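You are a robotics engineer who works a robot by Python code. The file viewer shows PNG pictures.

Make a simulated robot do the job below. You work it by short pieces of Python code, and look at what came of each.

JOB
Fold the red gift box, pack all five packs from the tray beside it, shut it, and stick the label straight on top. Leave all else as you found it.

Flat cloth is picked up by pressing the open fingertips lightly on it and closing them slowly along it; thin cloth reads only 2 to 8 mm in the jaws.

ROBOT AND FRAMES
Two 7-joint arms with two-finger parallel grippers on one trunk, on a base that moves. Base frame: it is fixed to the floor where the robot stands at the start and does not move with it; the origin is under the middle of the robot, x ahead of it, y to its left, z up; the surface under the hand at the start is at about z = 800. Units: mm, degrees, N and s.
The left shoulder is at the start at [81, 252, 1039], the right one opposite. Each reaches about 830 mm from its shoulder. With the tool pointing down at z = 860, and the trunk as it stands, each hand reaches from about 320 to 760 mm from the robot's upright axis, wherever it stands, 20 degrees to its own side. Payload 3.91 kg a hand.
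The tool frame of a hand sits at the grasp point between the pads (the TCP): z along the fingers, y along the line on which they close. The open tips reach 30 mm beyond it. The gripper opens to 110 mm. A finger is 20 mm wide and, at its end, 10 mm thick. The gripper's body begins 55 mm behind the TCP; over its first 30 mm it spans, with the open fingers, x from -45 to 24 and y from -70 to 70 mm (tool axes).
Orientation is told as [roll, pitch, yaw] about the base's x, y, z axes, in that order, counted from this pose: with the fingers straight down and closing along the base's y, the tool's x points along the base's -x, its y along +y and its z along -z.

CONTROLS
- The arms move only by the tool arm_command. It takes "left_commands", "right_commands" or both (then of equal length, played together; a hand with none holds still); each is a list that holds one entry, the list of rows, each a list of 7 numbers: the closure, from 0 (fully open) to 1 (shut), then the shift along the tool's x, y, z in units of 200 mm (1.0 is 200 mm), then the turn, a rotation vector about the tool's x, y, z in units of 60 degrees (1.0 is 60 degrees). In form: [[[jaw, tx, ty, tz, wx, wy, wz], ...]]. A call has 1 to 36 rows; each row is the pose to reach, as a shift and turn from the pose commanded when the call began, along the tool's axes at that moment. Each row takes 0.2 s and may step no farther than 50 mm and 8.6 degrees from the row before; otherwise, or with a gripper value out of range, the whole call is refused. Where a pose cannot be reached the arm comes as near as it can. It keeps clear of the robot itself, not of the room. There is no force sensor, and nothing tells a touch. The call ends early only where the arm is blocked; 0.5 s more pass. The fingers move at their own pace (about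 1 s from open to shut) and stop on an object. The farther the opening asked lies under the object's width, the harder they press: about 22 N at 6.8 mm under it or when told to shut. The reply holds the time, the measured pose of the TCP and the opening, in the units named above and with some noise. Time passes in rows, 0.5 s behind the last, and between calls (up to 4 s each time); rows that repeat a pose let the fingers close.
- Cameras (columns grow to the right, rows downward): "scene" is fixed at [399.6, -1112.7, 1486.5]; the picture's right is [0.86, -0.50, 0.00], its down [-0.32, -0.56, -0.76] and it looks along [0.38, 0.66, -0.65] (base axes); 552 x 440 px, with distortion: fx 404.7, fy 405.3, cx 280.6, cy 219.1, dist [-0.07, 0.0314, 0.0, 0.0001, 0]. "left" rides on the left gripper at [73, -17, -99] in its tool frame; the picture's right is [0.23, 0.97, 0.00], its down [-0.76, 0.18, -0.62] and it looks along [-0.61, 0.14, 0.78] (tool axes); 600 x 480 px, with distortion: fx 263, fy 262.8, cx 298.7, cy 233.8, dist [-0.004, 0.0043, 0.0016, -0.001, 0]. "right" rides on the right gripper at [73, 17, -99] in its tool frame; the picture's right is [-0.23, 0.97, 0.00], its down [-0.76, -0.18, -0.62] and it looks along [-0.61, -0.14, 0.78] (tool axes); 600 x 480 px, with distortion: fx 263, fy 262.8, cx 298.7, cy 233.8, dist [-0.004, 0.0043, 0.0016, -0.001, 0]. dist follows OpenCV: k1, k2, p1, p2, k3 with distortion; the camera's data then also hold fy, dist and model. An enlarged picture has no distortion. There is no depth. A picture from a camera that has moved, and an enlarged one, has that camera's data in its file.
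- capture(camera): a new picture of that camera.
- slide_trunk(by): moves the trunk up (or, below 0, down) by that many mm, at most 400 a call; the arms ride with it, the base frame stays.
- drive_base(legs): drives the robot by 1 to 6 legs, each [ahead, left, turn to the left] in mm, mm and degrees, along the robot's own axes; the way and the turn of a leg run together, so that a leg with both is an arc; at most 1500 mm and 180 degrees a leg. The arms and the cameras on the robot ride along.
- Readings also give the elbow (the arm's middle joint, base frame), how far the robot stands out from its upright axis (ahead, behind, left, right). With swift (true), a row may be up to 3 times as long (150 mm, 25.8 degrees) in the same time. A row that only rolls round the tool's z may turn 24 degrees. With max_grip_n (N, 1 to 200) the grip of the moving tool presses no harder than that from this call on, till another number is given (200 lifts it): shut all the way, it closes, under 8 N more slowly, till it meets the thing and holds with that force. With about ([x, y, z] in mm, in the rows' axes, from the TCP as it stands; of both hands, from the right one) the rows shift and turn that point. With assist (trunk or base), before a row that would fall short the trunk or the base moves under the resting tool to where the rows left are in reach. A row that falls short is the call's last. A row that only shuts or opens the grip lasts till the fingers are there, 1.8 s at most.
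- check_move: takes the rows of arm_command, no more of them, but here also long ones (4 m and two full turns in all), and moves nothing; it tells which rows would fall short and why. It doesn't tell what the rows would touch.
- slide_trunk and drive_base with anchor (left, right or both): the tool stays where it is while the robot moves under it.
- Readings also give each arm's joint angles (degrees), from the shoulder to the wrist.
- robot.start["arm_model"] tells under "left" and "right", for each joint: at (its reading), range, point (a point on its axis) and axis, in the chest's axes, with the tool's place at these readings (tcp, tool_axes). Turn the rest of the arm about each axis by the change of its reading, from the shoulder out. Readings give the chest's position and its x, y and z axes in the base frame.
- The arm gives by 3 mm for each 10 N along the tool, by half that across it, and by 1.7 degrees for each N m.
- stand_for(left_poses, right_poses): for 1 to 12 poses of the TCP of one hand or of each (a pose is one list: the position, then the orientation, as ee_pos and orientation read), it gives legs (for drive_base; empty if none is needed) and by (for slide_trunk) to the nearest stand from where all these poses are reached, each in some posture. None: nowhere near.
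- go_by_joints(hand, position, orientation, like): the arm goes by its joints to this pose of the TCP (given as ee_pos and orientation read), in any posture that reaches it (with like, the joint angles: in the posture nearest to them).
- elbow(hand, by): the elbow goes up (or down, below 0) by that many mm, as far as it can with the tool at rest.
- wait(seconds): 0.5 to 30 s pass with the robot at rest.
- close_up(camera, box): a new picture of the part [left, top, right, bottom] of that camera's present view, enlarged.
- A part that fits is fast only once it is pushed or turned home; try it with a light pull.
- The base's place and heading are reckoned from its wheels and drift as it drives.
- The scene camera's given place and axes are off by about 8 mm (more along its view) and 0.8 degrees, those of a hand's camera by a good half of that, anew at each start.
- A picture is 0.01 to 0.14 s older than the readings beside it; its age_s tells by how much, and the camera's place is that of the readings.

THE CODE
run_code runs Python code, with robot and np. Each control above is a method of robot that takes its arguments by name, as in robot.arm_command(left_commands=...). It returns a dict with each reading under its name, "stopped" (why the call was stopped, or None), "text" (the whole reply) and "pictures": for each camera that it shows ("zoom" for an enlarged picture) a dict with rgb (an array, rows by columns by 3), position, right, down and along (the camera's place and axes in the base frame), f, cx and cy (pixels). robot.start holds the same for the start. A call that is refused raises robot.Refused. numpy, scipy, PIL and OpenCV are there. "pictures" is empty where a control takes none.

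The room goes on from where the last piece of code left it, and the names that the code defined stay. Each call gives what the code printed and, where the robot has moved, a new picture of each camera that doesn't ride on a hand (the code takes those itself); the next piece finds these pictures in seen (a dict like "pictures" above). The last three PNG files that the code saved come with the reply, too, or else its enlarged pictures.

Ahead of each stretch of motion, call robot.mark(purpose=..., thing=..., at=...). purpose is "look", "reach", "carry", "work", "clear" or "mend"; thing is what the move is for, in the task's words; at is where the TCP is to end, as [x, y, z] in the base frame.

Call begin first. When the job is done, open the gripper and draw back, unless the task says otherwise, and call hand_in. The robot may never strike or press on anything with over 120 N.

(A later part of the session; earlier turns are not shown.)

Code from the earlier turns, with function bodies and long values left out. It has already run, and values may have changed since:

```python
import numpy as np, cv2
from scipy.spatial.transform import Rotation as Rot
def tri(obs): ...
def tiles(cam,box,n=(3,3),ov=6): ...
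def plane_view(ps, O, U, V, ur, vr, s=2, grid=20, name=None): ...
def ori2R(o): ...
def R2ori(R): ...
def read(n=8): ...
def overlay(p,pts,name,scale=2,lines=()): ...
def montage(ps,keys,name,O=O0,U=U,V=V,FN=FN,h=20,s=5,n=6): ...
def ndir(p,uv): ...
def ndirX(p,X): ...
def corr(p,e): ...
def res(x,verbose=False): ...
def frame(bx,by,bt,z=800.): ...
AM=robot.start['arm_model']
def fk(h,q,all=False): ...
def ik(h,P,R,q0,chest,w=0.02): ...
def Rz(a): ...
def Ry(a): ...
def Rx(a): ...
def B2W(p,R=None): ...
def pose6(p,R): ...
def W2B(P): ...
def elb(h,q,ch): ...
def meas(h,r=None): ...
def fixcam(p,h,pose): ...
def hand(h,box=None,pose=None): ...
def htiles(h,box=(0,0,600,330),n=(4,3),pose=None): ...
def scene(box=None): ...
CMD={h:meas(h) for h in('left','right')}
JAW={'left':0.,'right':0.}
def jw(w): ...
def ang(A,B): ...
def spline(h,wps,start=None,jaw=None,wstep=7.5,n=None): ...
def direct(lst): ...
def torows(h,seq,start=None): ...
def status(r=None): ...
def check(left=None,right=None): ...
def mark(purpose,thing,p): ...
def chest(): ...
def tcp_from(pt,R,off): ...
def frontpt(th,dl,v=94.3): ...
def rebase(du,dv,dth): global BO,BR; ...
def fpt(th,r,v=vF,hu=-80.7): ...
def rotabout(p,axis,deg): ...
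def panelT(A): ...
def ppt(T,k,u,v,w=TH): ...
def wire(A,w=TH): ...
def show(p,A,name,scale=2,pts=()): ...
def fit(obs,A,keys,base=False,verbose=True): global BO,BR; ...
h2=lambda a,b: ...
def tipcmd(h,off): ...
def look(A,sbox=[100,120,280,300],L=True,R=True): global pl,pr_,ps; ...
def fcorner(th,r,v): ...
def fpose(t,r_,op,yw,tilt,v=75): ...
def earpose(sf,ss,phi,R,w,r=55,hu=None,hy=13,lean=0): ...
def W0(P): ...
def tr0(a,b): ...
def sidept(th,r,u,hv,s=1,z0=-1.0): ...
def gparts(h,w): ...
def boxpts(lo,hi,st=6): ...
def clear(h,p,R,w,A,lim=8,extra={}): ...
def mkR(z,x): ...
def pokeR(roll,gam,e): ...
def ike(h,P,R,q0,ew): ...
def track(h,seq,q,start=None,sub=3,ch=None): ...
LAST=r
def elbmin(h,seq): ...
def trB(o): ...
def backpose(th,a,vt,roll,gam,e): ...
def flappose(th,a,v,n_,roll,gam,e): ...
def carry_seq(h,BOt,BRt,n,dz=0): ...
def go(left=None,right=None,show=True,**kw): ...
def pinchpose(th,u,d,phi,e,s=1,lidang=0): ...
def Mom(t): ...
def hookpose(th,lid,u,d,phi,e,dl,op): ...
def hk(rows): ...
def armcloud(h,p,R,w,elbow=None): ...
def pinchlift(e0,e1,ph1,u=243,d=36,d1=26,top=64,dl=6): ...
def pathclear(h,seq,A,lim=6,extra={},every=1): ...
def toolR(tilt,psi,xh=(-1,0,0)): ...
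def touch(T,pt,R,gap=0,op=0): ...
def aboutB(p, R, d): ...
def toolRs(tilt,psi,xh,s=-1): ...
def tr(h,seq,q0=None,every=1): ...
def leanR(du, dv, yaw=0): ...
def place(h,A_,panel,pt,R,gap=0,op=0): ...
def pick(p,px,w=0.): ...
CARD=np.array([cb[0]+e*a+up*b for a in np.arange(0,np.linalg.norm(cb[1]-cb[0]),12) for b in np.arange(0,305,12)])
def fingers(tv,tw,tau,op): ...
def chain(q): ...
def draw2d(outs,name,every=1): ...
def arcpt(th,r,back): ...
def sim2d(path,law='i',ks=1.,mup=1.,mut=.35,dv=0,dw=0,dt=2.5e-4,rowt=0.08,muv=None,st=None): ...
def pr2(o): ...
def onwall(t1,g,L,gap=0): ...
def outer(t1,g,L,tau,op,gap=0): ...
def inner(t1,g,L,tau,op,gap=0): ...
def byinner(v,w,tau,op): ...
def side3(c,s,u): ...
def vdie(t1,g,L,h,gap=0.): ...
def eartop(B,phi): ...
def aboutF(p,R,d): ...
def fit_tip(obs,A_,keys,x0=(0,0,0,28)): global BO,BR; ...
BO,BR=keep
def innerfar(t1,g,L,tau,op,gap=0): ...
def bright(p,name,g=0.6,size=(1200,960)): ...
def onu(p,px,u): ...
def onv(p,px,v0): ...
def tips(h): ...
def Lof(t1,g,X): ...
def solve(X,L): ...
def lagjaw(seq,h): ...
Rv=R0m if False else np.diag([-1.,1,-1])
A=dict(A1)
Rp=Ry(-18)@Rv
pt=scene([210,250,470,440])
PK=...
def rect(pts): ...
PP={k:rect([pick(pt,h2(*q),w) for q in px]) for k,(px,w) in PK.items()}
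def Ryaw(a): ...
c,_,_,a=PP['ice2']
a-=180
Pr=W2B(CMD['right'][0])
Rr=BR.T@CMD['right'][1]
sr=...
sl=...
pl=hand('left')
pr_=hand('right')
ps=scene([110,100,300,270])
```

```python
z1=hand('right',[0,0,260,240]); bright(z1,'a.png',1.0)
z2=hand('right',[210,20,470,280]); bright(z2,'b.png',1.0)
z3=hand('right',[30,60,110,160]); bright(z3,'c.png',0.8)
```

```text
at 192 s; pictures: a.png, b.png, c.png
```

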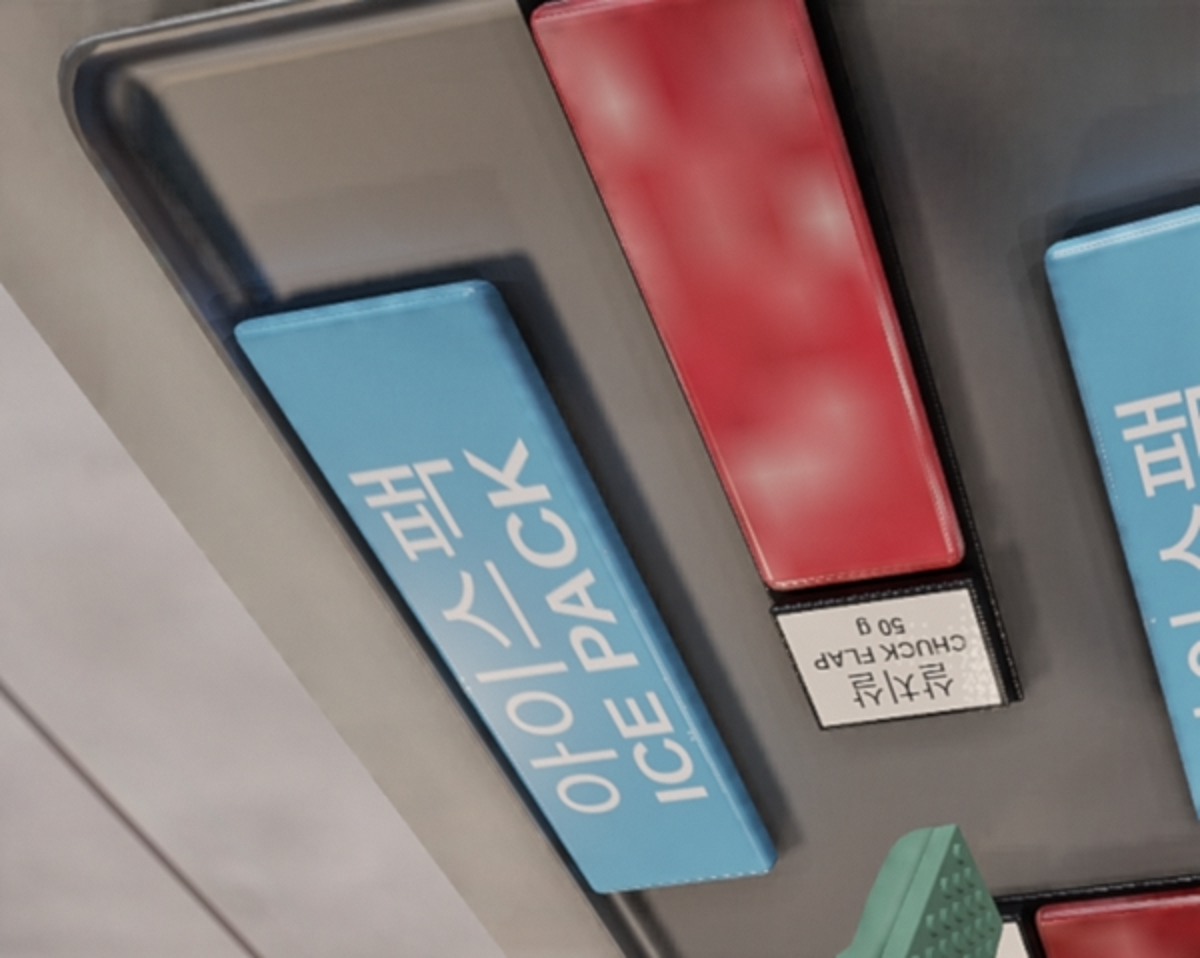

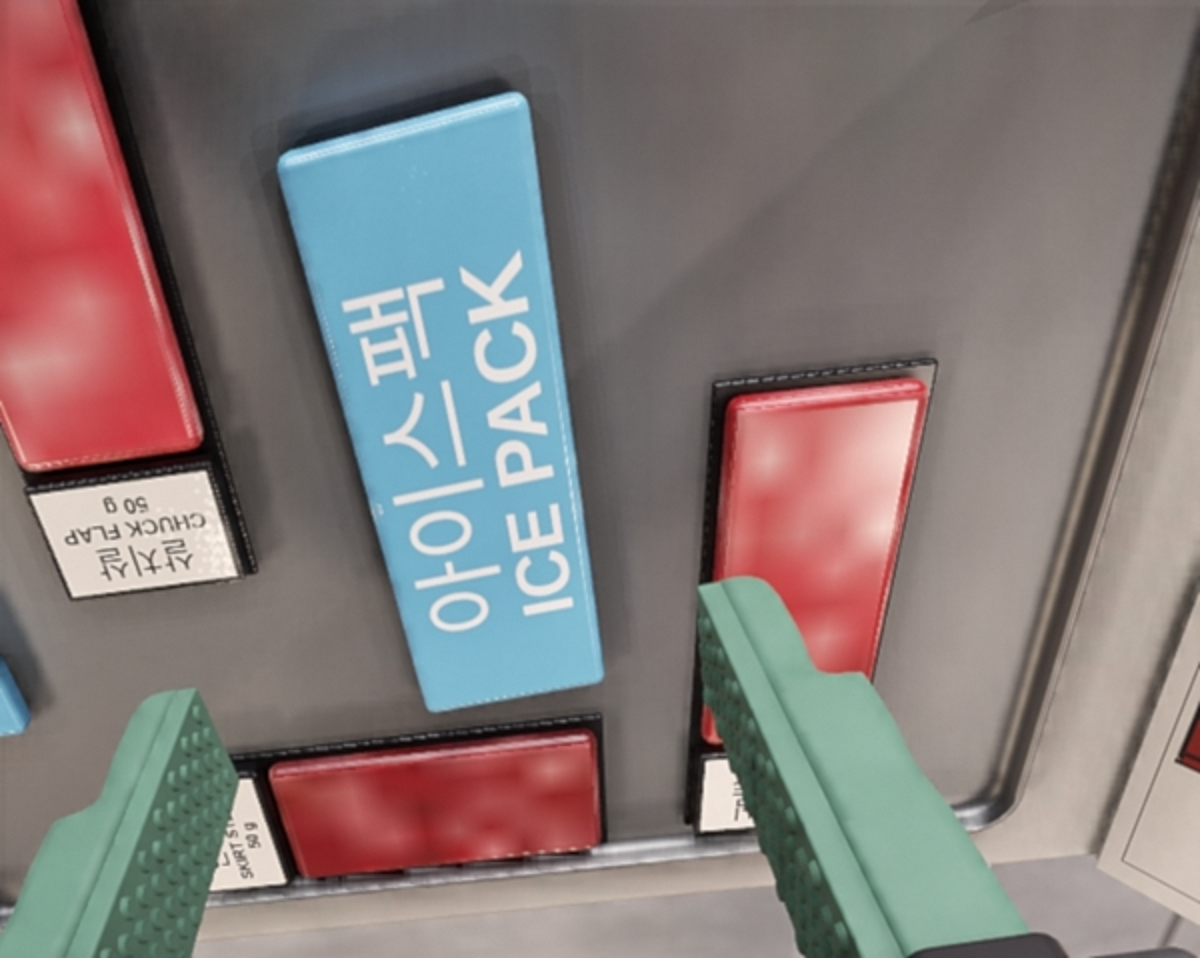

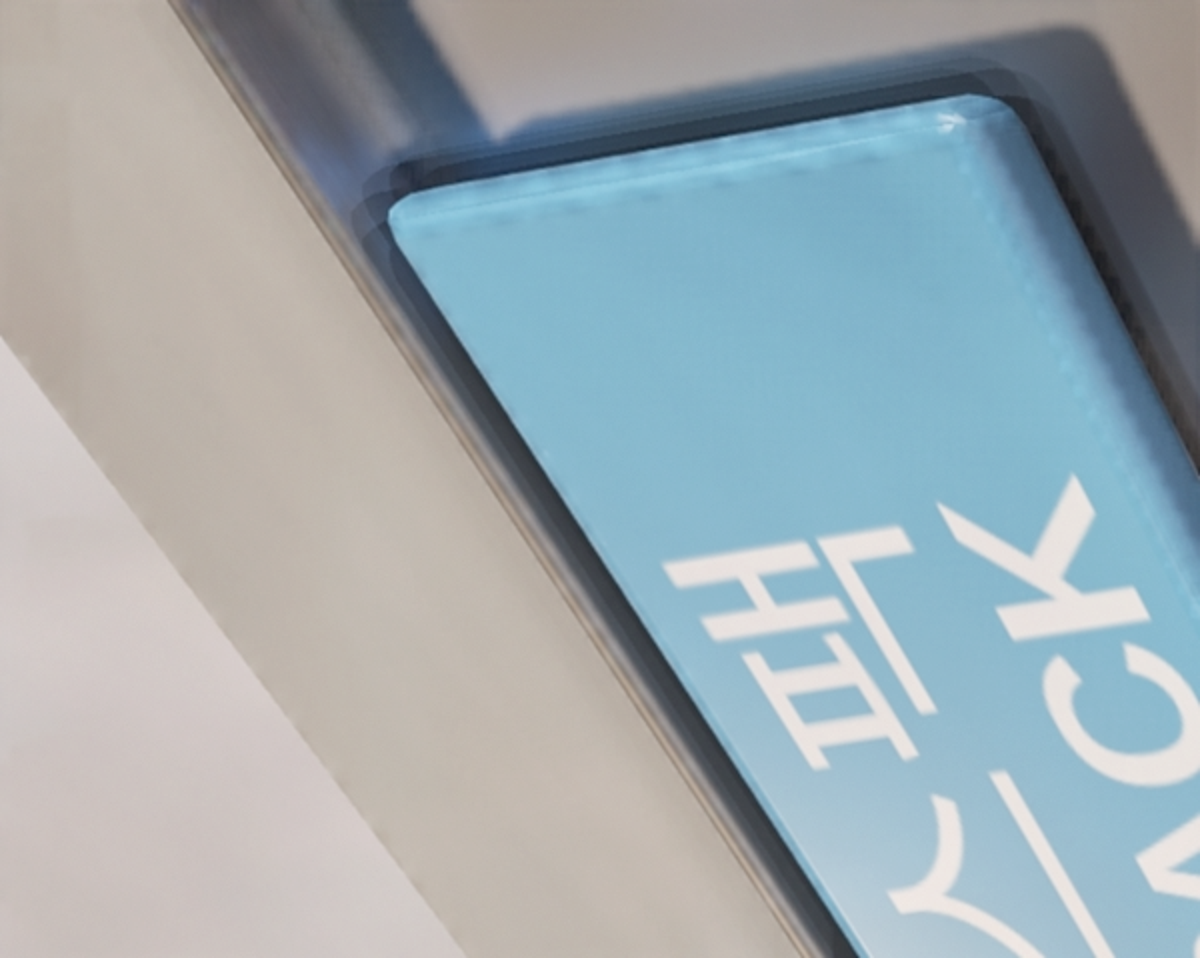

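```python
M={'ice2':[((405,321),z2,(278,160)),((478,255),z2,(526,93)),((729,438),z2,(604,682)),((658,514),z2,(428,712))],
'chucklab':[((373,512),z1,(775,613)),((447,449),z1,(968,588)),((498,497),z1,(1003,703)),((417,566),z1,(822,727))],
'chuckmeat':[((361,503),z1,(772,585)),((440,440),z1,(958,560))],
'ice1':[((107,521),z1,(235,328)),((205,447),z1,(480,288)),((435,693),z1,(768,872)),((335,783),z1,(597,893))],
'rim':[((51,462),z1,(68,52)),((1031,385),z2,(1005,815))],
'ribbase':[((635,297),z2,(714,383))],'ribmeat':[((647,293),z2,(733,402)),((709,245),z2,(923,385))],
'skirt':[((758,474),z2,(601,716)),((760,477),z2,(592,735)),((607,628),z2,(274,770))]}
for k,v in M.items():
    for a_,z,b_ in v:
        X,r=tri([(pt,h2(*a_)),(z,h2(*b_))]); print(k,W2B(X).round(1),r)
```

```text
ice2 [ -33.5 -417.    10.8] [0.8, 0.8]
ice2 [  21.8 -416.7   11.4] [0.9, 0.9]
ice2 [  21.4 -566.4   12.1] [0.9, 0.9]
ice2 [ -33.4 -565.4   13. ] [1.3, 1.3]
chucklab [-120.9 -474.8   13.5] [2.1, 2.1]
chucklab [ -73.4 -478.3   12.6] [0.9, 0.9]
chucklab [ -75.6 -509.5   11.8] [1.3, 1.3]
chucklab [-125.  -505.7   11.9] [1.1, 1.1]
chuckmeat [-119.9 -468.    11.3] [1.2, 1.2]
chuckmeat [ -72.7 -472.2   12.5] [1.9, 1.9]
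ice1 [-204.2 -394.    10.8] [1.2, 1.2]
ice1 [-149.1 -398.3   11.2] [0.9, 0.9]
ice1 [-161.2 -546.5   12. ] [1.9, 1.9]
ice1 [-214.6 -542.2   12.2] [1.6, 1.6]
rim [-201.8 -350.     6.4] [2.3, 2.3]
rim [ 149.8 -651.5    8.5] [0.6, 0.6]
ribbase [  59.6 -486.8    6. ] [1.2, 1.2]
ribmeat [  63.2 -491.1    9.9] [1.0, 1.0]
ribmeat [ 109.6 -496.4   10.7] [0.7, 0.7]
skirt [  19.6 -584.3    4.7] [1.2, 1.2]
skirt [  15.5 -587.    10.2] [1.0, 1.0]
skirt [ -89.1 -579.6    9.4] [1.5, 1.5]
at 192 s; pictures: none, as the robot has not moved
```

```python
def debias(h,k=0.7):
    P,R=meas(h); dr=Rot.from_matrix(R@CMD[h][1].T).as_rotvec()
    CMD[h]=(CMD[h][0]+k*(P-CMD[h][0]),Rot.from_rotvec(k*dr).as_matrix()@CMD[h][1])
debias('right'); debias('left')
r2=rect([pick(z2,h2(*q),11) for q in [(278,160),(526,93),(604,682),(428,712)]]); print(r2)
r1=rect([pick(z1,h2(*q),11) for q in [(235,328),(482,286),(770,872),(597,893)]]); print(r1)
print([pick(z3,h2(*q),8).round(1) for q in [(170,0),(808,958)]],[pick(z3,h2(*q),10.5).round(1) for q in [(390,232),(860,958)]])
c,_,_,a=r2; a-=180
seq=spline('right',[((c[0],c[1],70),Ryaw(a),jw(72),35),((c[0],c[1],40),Ryaw(a),jw(70),20),((c[0],c[1],32),Ryaw(a),jw(70),8)])
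seq+=[seq[-1][:2]+(jw(50),)]
mark('reach','ice pack (first)',(c[0],c[1],32))
go(right=seq)
pr_=hand('right'); bright(pr_,'a.png',0.9)
```

```text
(array([  -6.7, -491.1]), 149.9, 55.3, 89.8)
(array([-183.2, -469.4]), 149.1, 55.1, 85.2)
[array([-212.9, -375.7,    8. ]), array([-219. , -461.1,    8. ])] [array([-206.4, -394.4,   10.5]), array([-211.4, -461.7,   10.5])]
["right joints allow a turn about the tool's z of: [60.0, -280.0]"]
left at [ 21.  206.3 198.3] err [0.2 0.7 1.1] rot [-0.1  0.  -0.1] w 29.9 q [ 152.   50. -101.  119.  -68.   91. -110.] elb [-106.  489.  365.]
right at [  -6.3 -490.9   34.7] err [0.4 0.2 2.7] rot [-0.3 -0.3  0. ] w 55.4 q [118.  81. -91. 105.  88. -85. 110.] elb [-306. -571.  253.]
t 193.7 stopped None chest [254.4, -384.7, 1069.9]
at 194 s; pictures: scene, a.png
```

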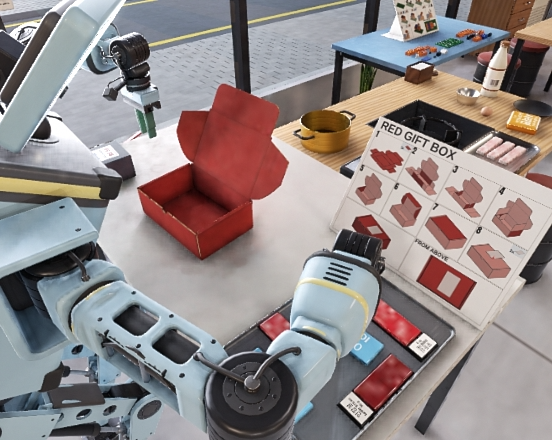

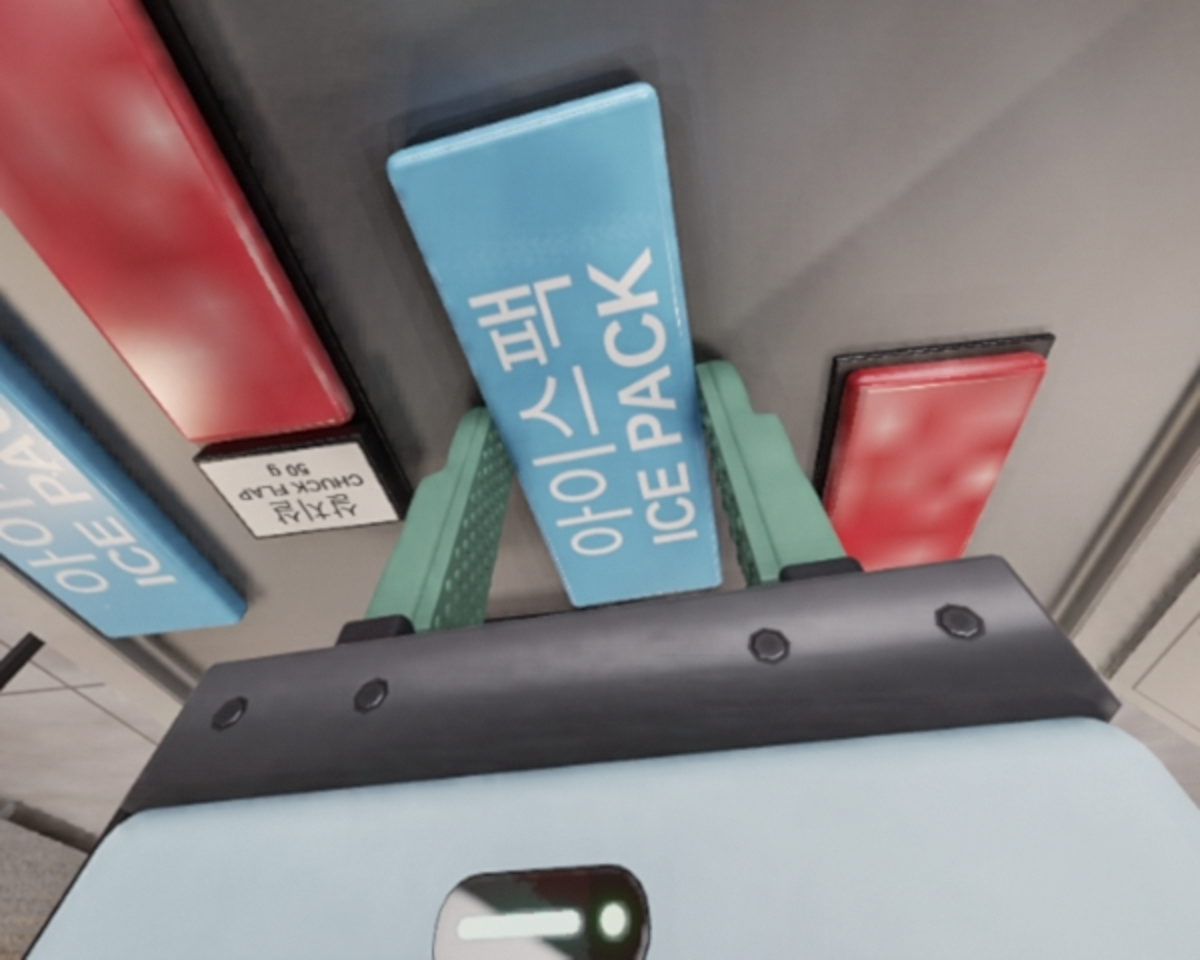

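```python
pA=pr_
for a_,b_ in [((775,613),(199,461)),((968,588),(352,440)),((1003,703),(398,518)),((822,727),(256,537)),((597,893),(108,636)),((768,872),(238,622))]:
    X,r=tri([(z1,h2(*a_)),(pA,h2(*b_))]); print(W2B(X).round(1),r)
for a_,b_ in [((714,383),(835,357)),((937,359),(1053,335)),((278,160),(387,160)),((526,93),(655,85))]:
    X,r=tri([(z2,h2(*a_)),(pA,h2(*b_))]); print(W2B(X).round(1),r)
def carryseq(wput,uput=8,vput=-8,yaw=-90):
    P=W2B(CMD['right'][0]); R=BR.T@CMD['right'][1]; j=JAW['right']; a0=np.degrees(np.arctan2(-R[1,0],-R[0,0]))
    mid=lambda f:Ryaw(a0+(yaw-a0)*f)
    return spline('right',[((P[0],P[1],P[2]+22),R,j,18),((P[0]+(uput-P[0])*.25,P[1]+(vput-P[1])*.15,112),mid(.15),j,42),((P[0]+(uput-P[0])*.8,-240,146),mid(.7),j,48),((uput,-60,144),Ryaw(yaw),j,48),((uput,vput,105),Ryaw(yaw),j,36),((uput,vput,wput+10),Ryaw(yaw),j,28),((uput,vput,wput),Ryaw(yaw),j,9)])
seq=carryseq(33.5); print(len(seq)); elbmin('right',seq); print(pathclear('right',seq,A,10)); check(right=seq)
print([W2B(s[0]).round(0).tolist() for s in seq])
```

```text
[-122.4 -474.    12.5] [0.7, 0.7]
[ -72.9 -476.4   16. ] [0.1, 0.1]
[ -75.5 -507.5   14.3] [0.2, 0.2]
[-124.4 -504.6   13.8] [0.7, 0.7]
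[-215.9 -541.5   11.7] [0.3, 0.3]
[-162.6 -546.    11.1] [0.7, 0.7]
[  58.  -485.     8.9] [0.0, 0.0]
[ 112.5 -491.4    8.5] [0.3, 0.3]
[ -33.8 -416.7   11.8] [0.4, 0.4]
[  22.1 -417.5   -2.8] [0.5, 0.5]
17
elbow min w 250.0 end [ -40. -312.  250.] q min [119.  14. -95. 104.  88. -99. 110.] max [130.  81. -84. 119.  99. -85. 172.]
{'tip/base': (1.1, 16), 'tip/table': (3.5, 16)}
every row is in reach
[[-7.0, -491.0, 48.0], [-6.0, -481.0, 72.0], [-4.0, -444.0, 100.0], [-2.0, -405.0, 117.0], [-0.0, -363.0, 129.0], [2.0, -317.0, 139.0], [4.0, -269.0, 145.0], [6.0, -223.0, 146.0], [7.0, -174.0, 146.0], [7.0, -126.0, 145.0], [8.0, -82.0, 145.0], [8.0, -46.0, 141.0], [8.0, -14.0, 118.0], [8.0, -8.0, 92.0], [8.0, -8.0, 61.0], [8.0, -8.0, 41.0], [8.0, -8.0, 33.0]]
at 194 s; pictures: scene
```

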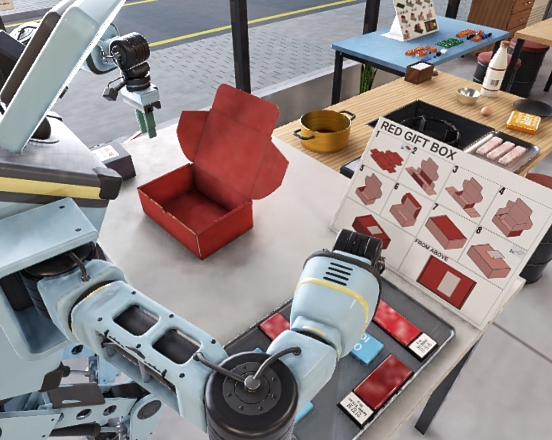

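```python
mark('carry','ice pack (first)',(8,-8,33.5))
go(right=seq)
pr_=hand('right'); show(pr_,A,'a.png'); pl=hand('left'); show(pl,A,'b.png')
```

```text
["right joints allow a turn about the tool's z of: [0.0, -340.0]"]
left at [ 21.3 205.9 198.2] err [0.5 0.3 1. ] rot [-0.1  0.  -0.1] w 29.9 q [ 152.   50. -101.  118.  -68.   91. -110.] elb [-106.  489.  365.]
right at [ 8.  -7.7 35.1] err [-0.   0.3  1.6] rot [-0.1 -0.   0. ] w 55.4 q [ 147.    6. -122.  105.  110.  -58.  172.] elb [ -55. -266.  381.]
t 197.6 stopped None chest [254.6, -384.8, 1069.7]
at 198 s; pictures: scene, a.png, b.png
```

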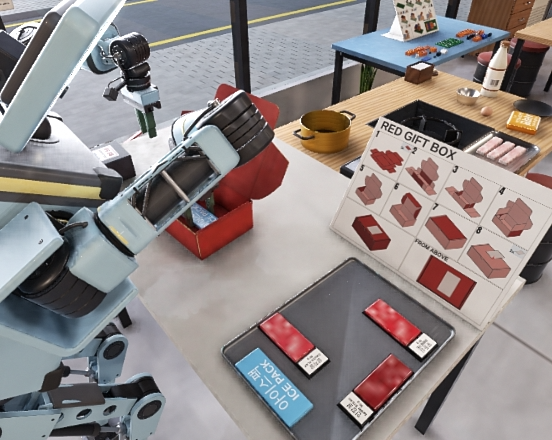

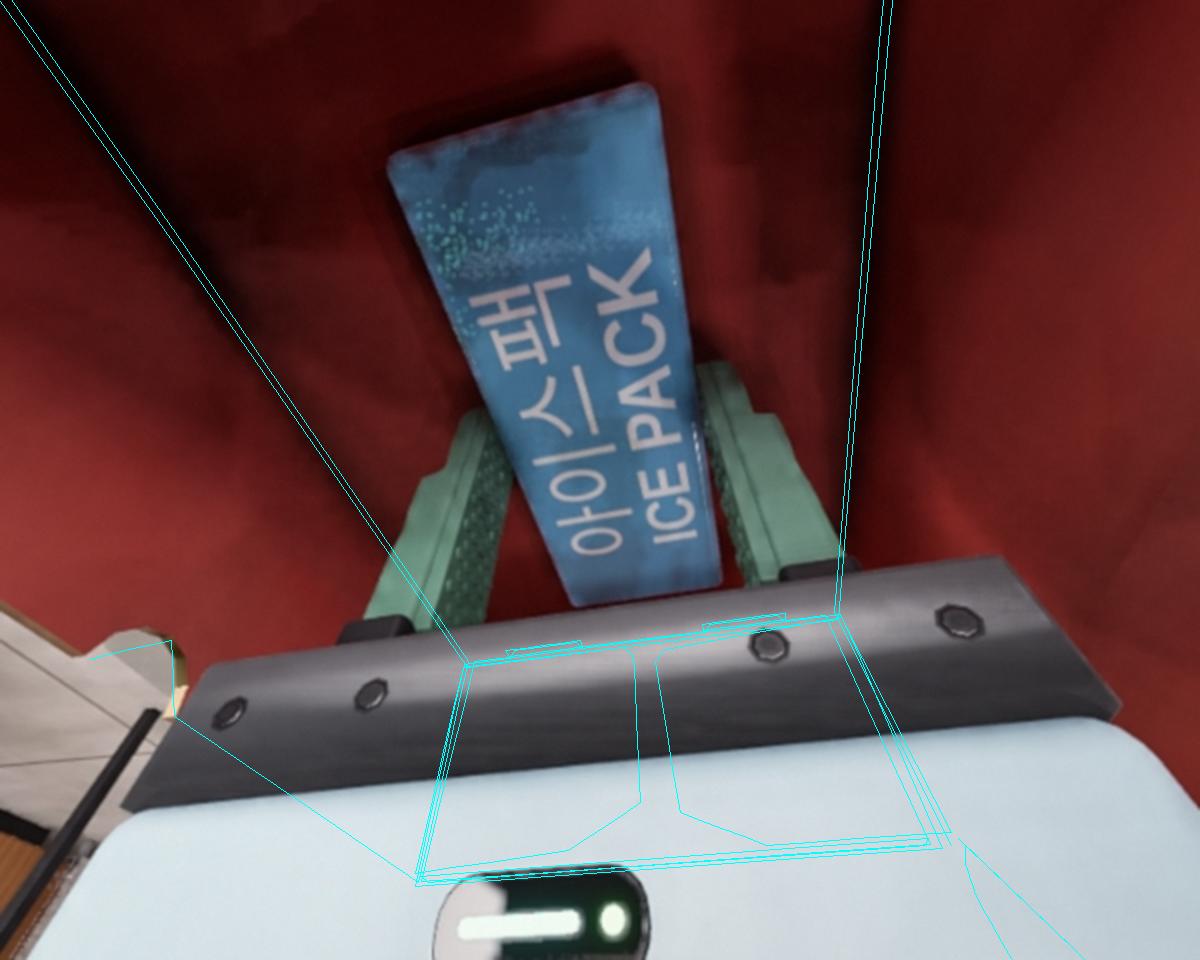

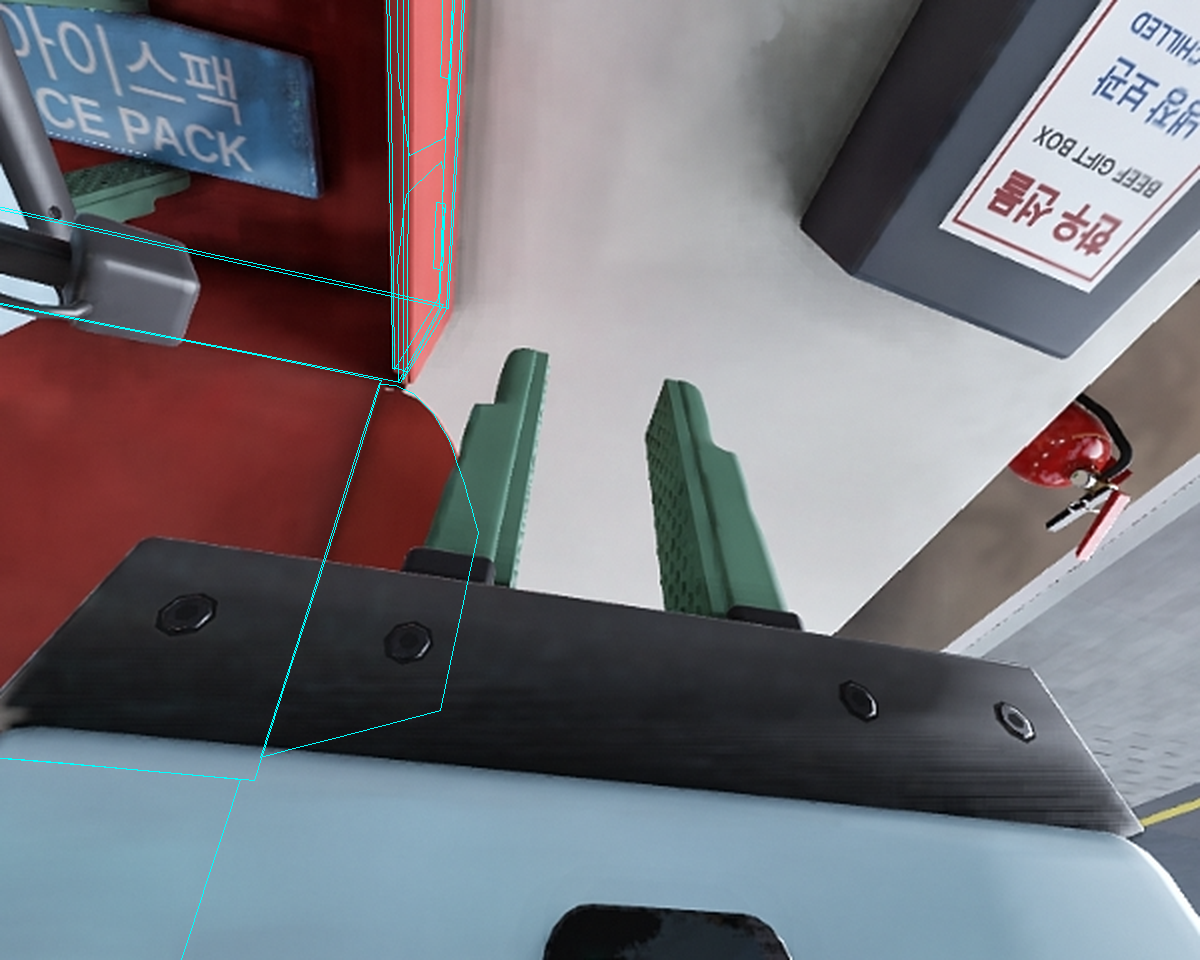

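```python
def fetchseq(c,a,op=72,wlow=30.5,hover=None):
    P=W2B(CMD['right'][0]); R=BR.T@CMD['right'][1]; a0=np.degrees(np.arctan2(-R[1,0],-R[0,0])); mid=lambda f:Ryaw(a0+(a-a0)*f); j=jw(op)
    first=[CMD['right']+(jw(66),)]
    w=[((P[0],P[1],P[2]+25),R,j,22),((P[0],P[1]-18,112),R,j,42),((P[0],-90,134),mid(.1),j,46),((P[0]+(c[0]-P[0])*.6,-90+(c[1]+90)*.55,132),mid(.6),j,48)]
    if hover: w+=[((c[0],c[1],hover),Ryaw(a),j,42)]
    else: w+=[((c[0],c[1]+8,85),Ryaw(a),j,45),((c[0],c[1],44),Ryaw(a),j,26),((c[0],c[1],wlow),Ryaw(a),j,10)]
    return first,spline('right',w,jaw=jw(66))
c=(-94.5,-435); a=85.6-180
s0,s1=fetchseq(c,a); print(len(s1),pathclear('right',s1,A,10))
mark('clear','ice pack (first)',(8,-8,35)); 
seq=s0+s1+[s1[-1][:2]+(jw(47),)]
mark('reach','chuck flap pack',(c[0],c[1],31))
go(right=seq)
pr_=hand('right'); bright(pr_,'a.png',0.9)
ps=scene([130,140,270,270]); show(ps,A,'b.png')
```

```text
17 {'tip/table': (0.5, 16)}
["right joints allow a turn about the tool's z of: [40.0, -290.0]"]
left at [ 20.9 206.3 198.3] err [0.1 0.7 1.1] rot [-0.2  0.  -0.1] w 29.9 q [ 152.   50. -101.  118.  -68.   91. -110.] elb [-107.  488.  369.]
right at [ -93.1 -435.4   33.6] err [ 1.4 -0.4  3.1] rot [0.  0.  0.3] w 55.4 q [ 138.   92. -112.  127.   86.  -85.  126.] elb [-367. -570.  252.]
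t 202.5 stopped None chest [255.0, -385.3, 1068.1]
at 203 s; pictures: scene, a.png, b.png
```

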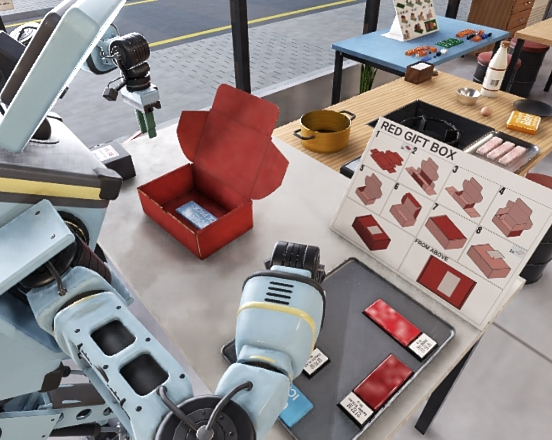

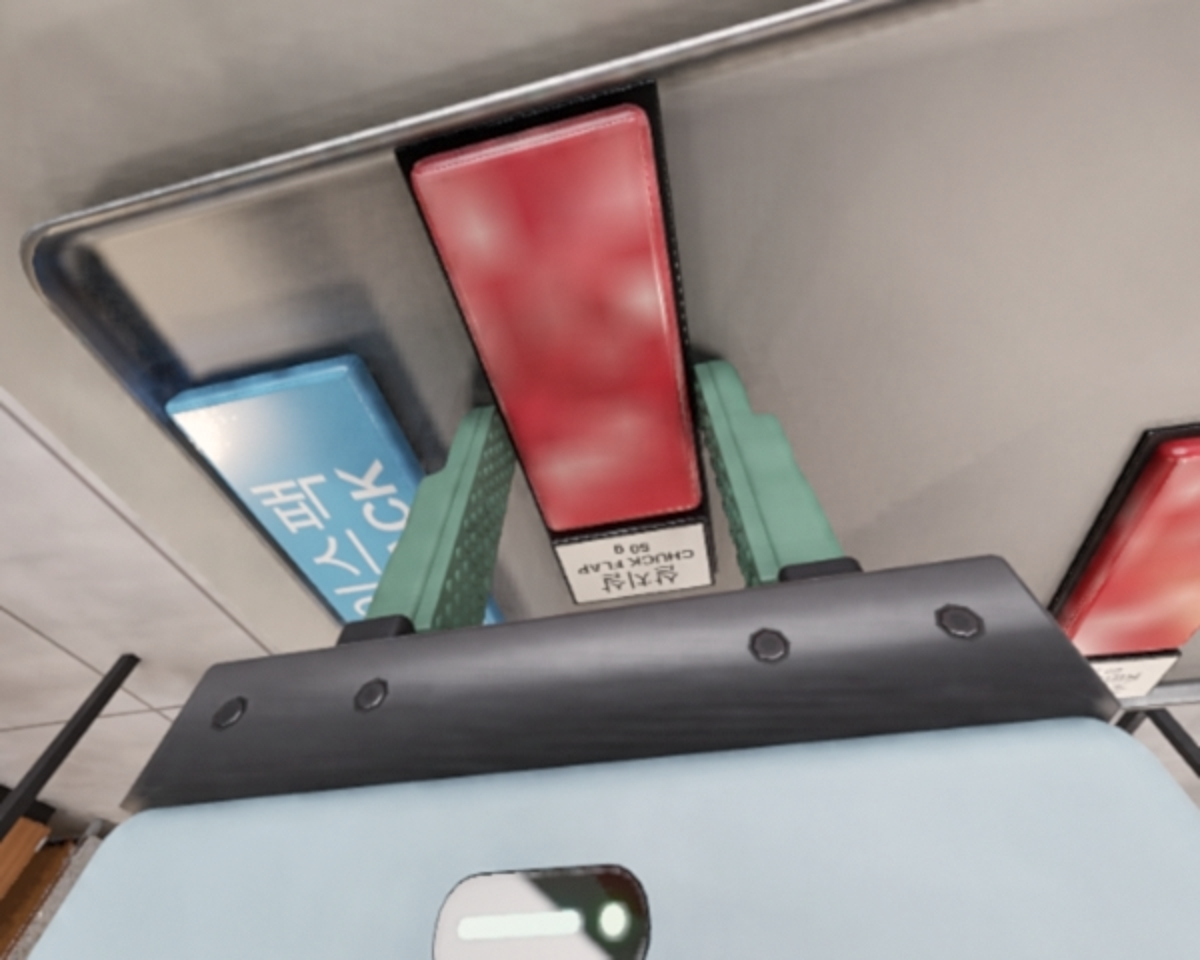

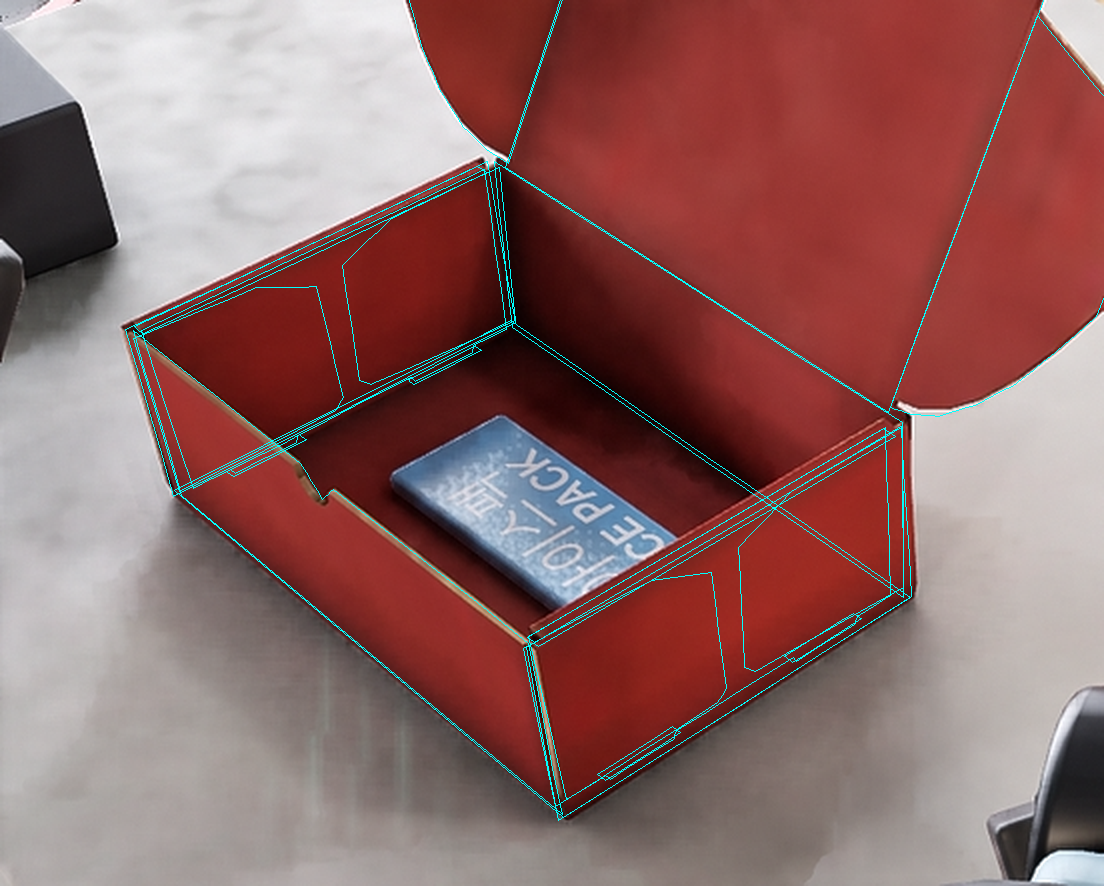

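```python
pB=pr_
seq=carryseq(42.5)
mark('carry','chuck flap pack',(8,-8,44))
go(right=seq)
pr_=hand('right'); show(pr_,A,'a.png'); pl=hand('left',[0,0,200,160]); bright(pl,'b.png',0.7)
```

```text
["right joints allow a turn about the tool's z of: [0.0, -340.0]"]
left at [ 21.3 205.9 198.3] err [0.5 0.2 1.1] rot [-0.1  0.  -0.1] w 29.9 q [ 152.   50. -101.  118.  -68.   91. -110.] elb [-107.  488.  369.]
right at [ 9.1 -8.6 43.8] err [ 1.1 -0.6  1.3] rot [-0.1 -0.2 -0.2] w 55.3 q [ 146.    7. -120.  104.  109.  -60.  173.] elb [ -57. -271.  380.]
t 206.2 stopped None chest [255.5, -385.6, 1067.6]
at 206 s; pictures: scene, a.png, b.png
```

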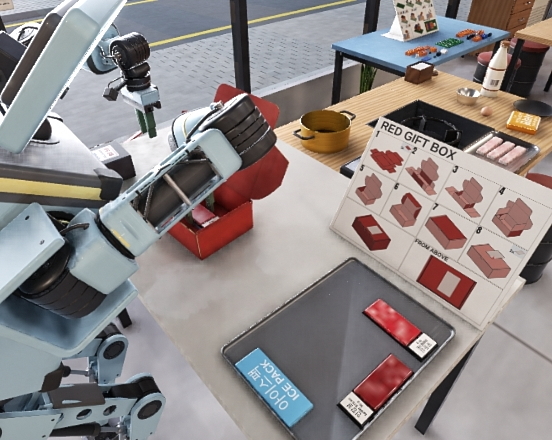

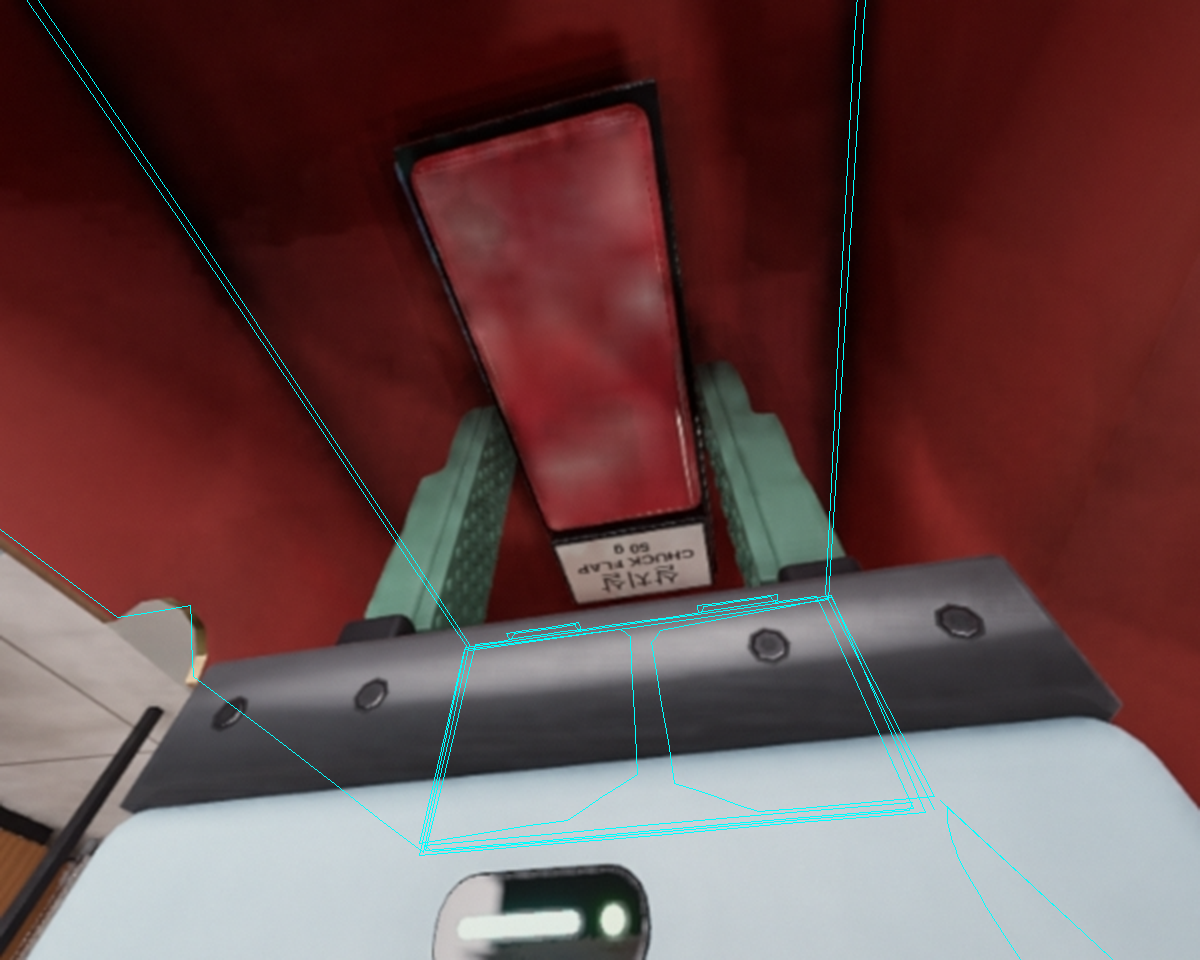

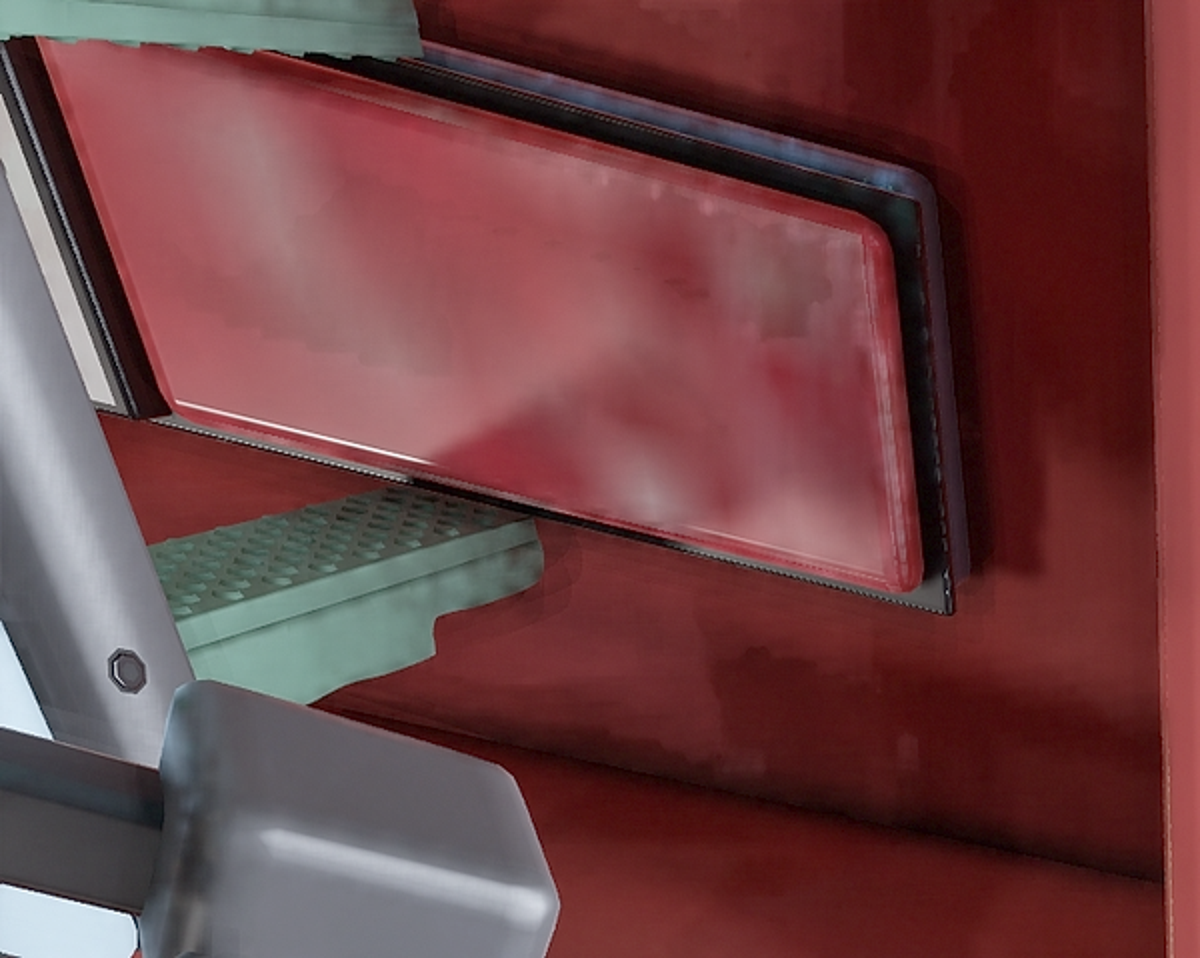

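```python
c=(78,-563.5); a=84.8-180
s0,s1=fetchseq(c,a); print(len(s1),pathclear('right',s1,A,10,{'card':(CARD-BO)@BR}))
mark('reach','ribeye pack',(c[0],c[1],32))
go(right=s0+s1+[s1[-1][:2]+(jw(48),)])
pr_=hand('right'); bright(pr_,'a.png',0.9)
```

```text
20 {'tip/table': (0.5, 19)}
["right joints allow a turn about the tool's z of: [70.0, -270.0]"]
left at [ 21.  206.2 198.3] err [0.1 0.6 1.1] rot [-0.3 -0.1 -0.1] w 29.9 q [ 152.   50. -101.  118.  -68.   91. -110.] elb [-107.  488.  369.]
right at [  79.9 -562.5   34.3] err [1.9 1.  3.8] rot [-0.1 -0.1  0.2] w 55.3 q [ 136.   65. -117.   72.  100.  -78.   96.] elb [-222. -538.  283.]
t 211.4 stopped None chest [254.5, -384.8, 1069.4]
at 211 s; pictures: scene, a.png
```

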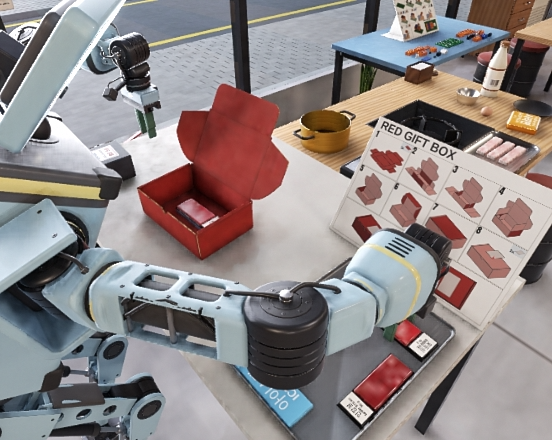

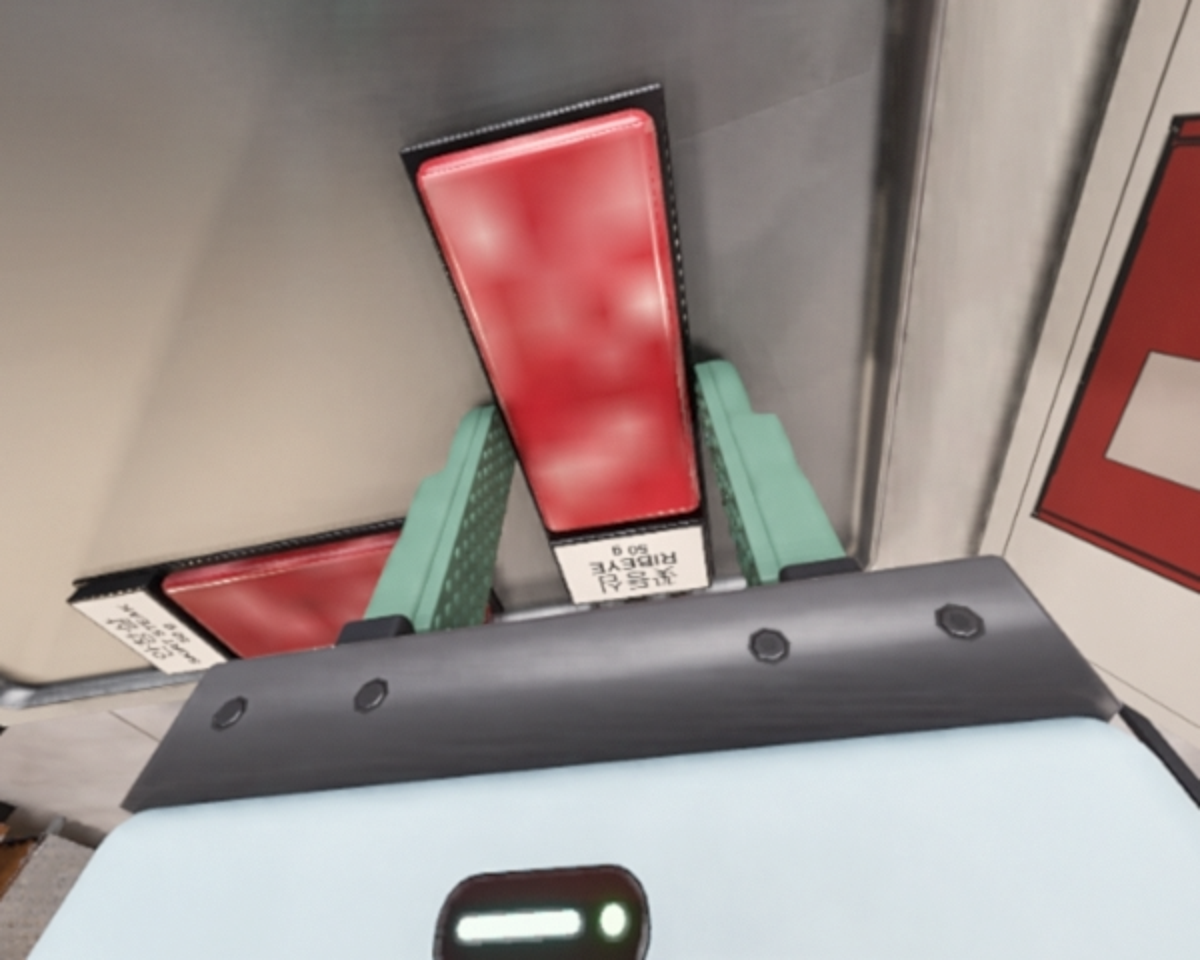

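```python
pl=hand('left',[0,0,200,160]); bright(pl,'a.png',0.7)
ps=scene([170,190,225,235]); bright(ps,'b.png',0.7)
```

```text
at 211 s; pictures: a.png, b.png
```

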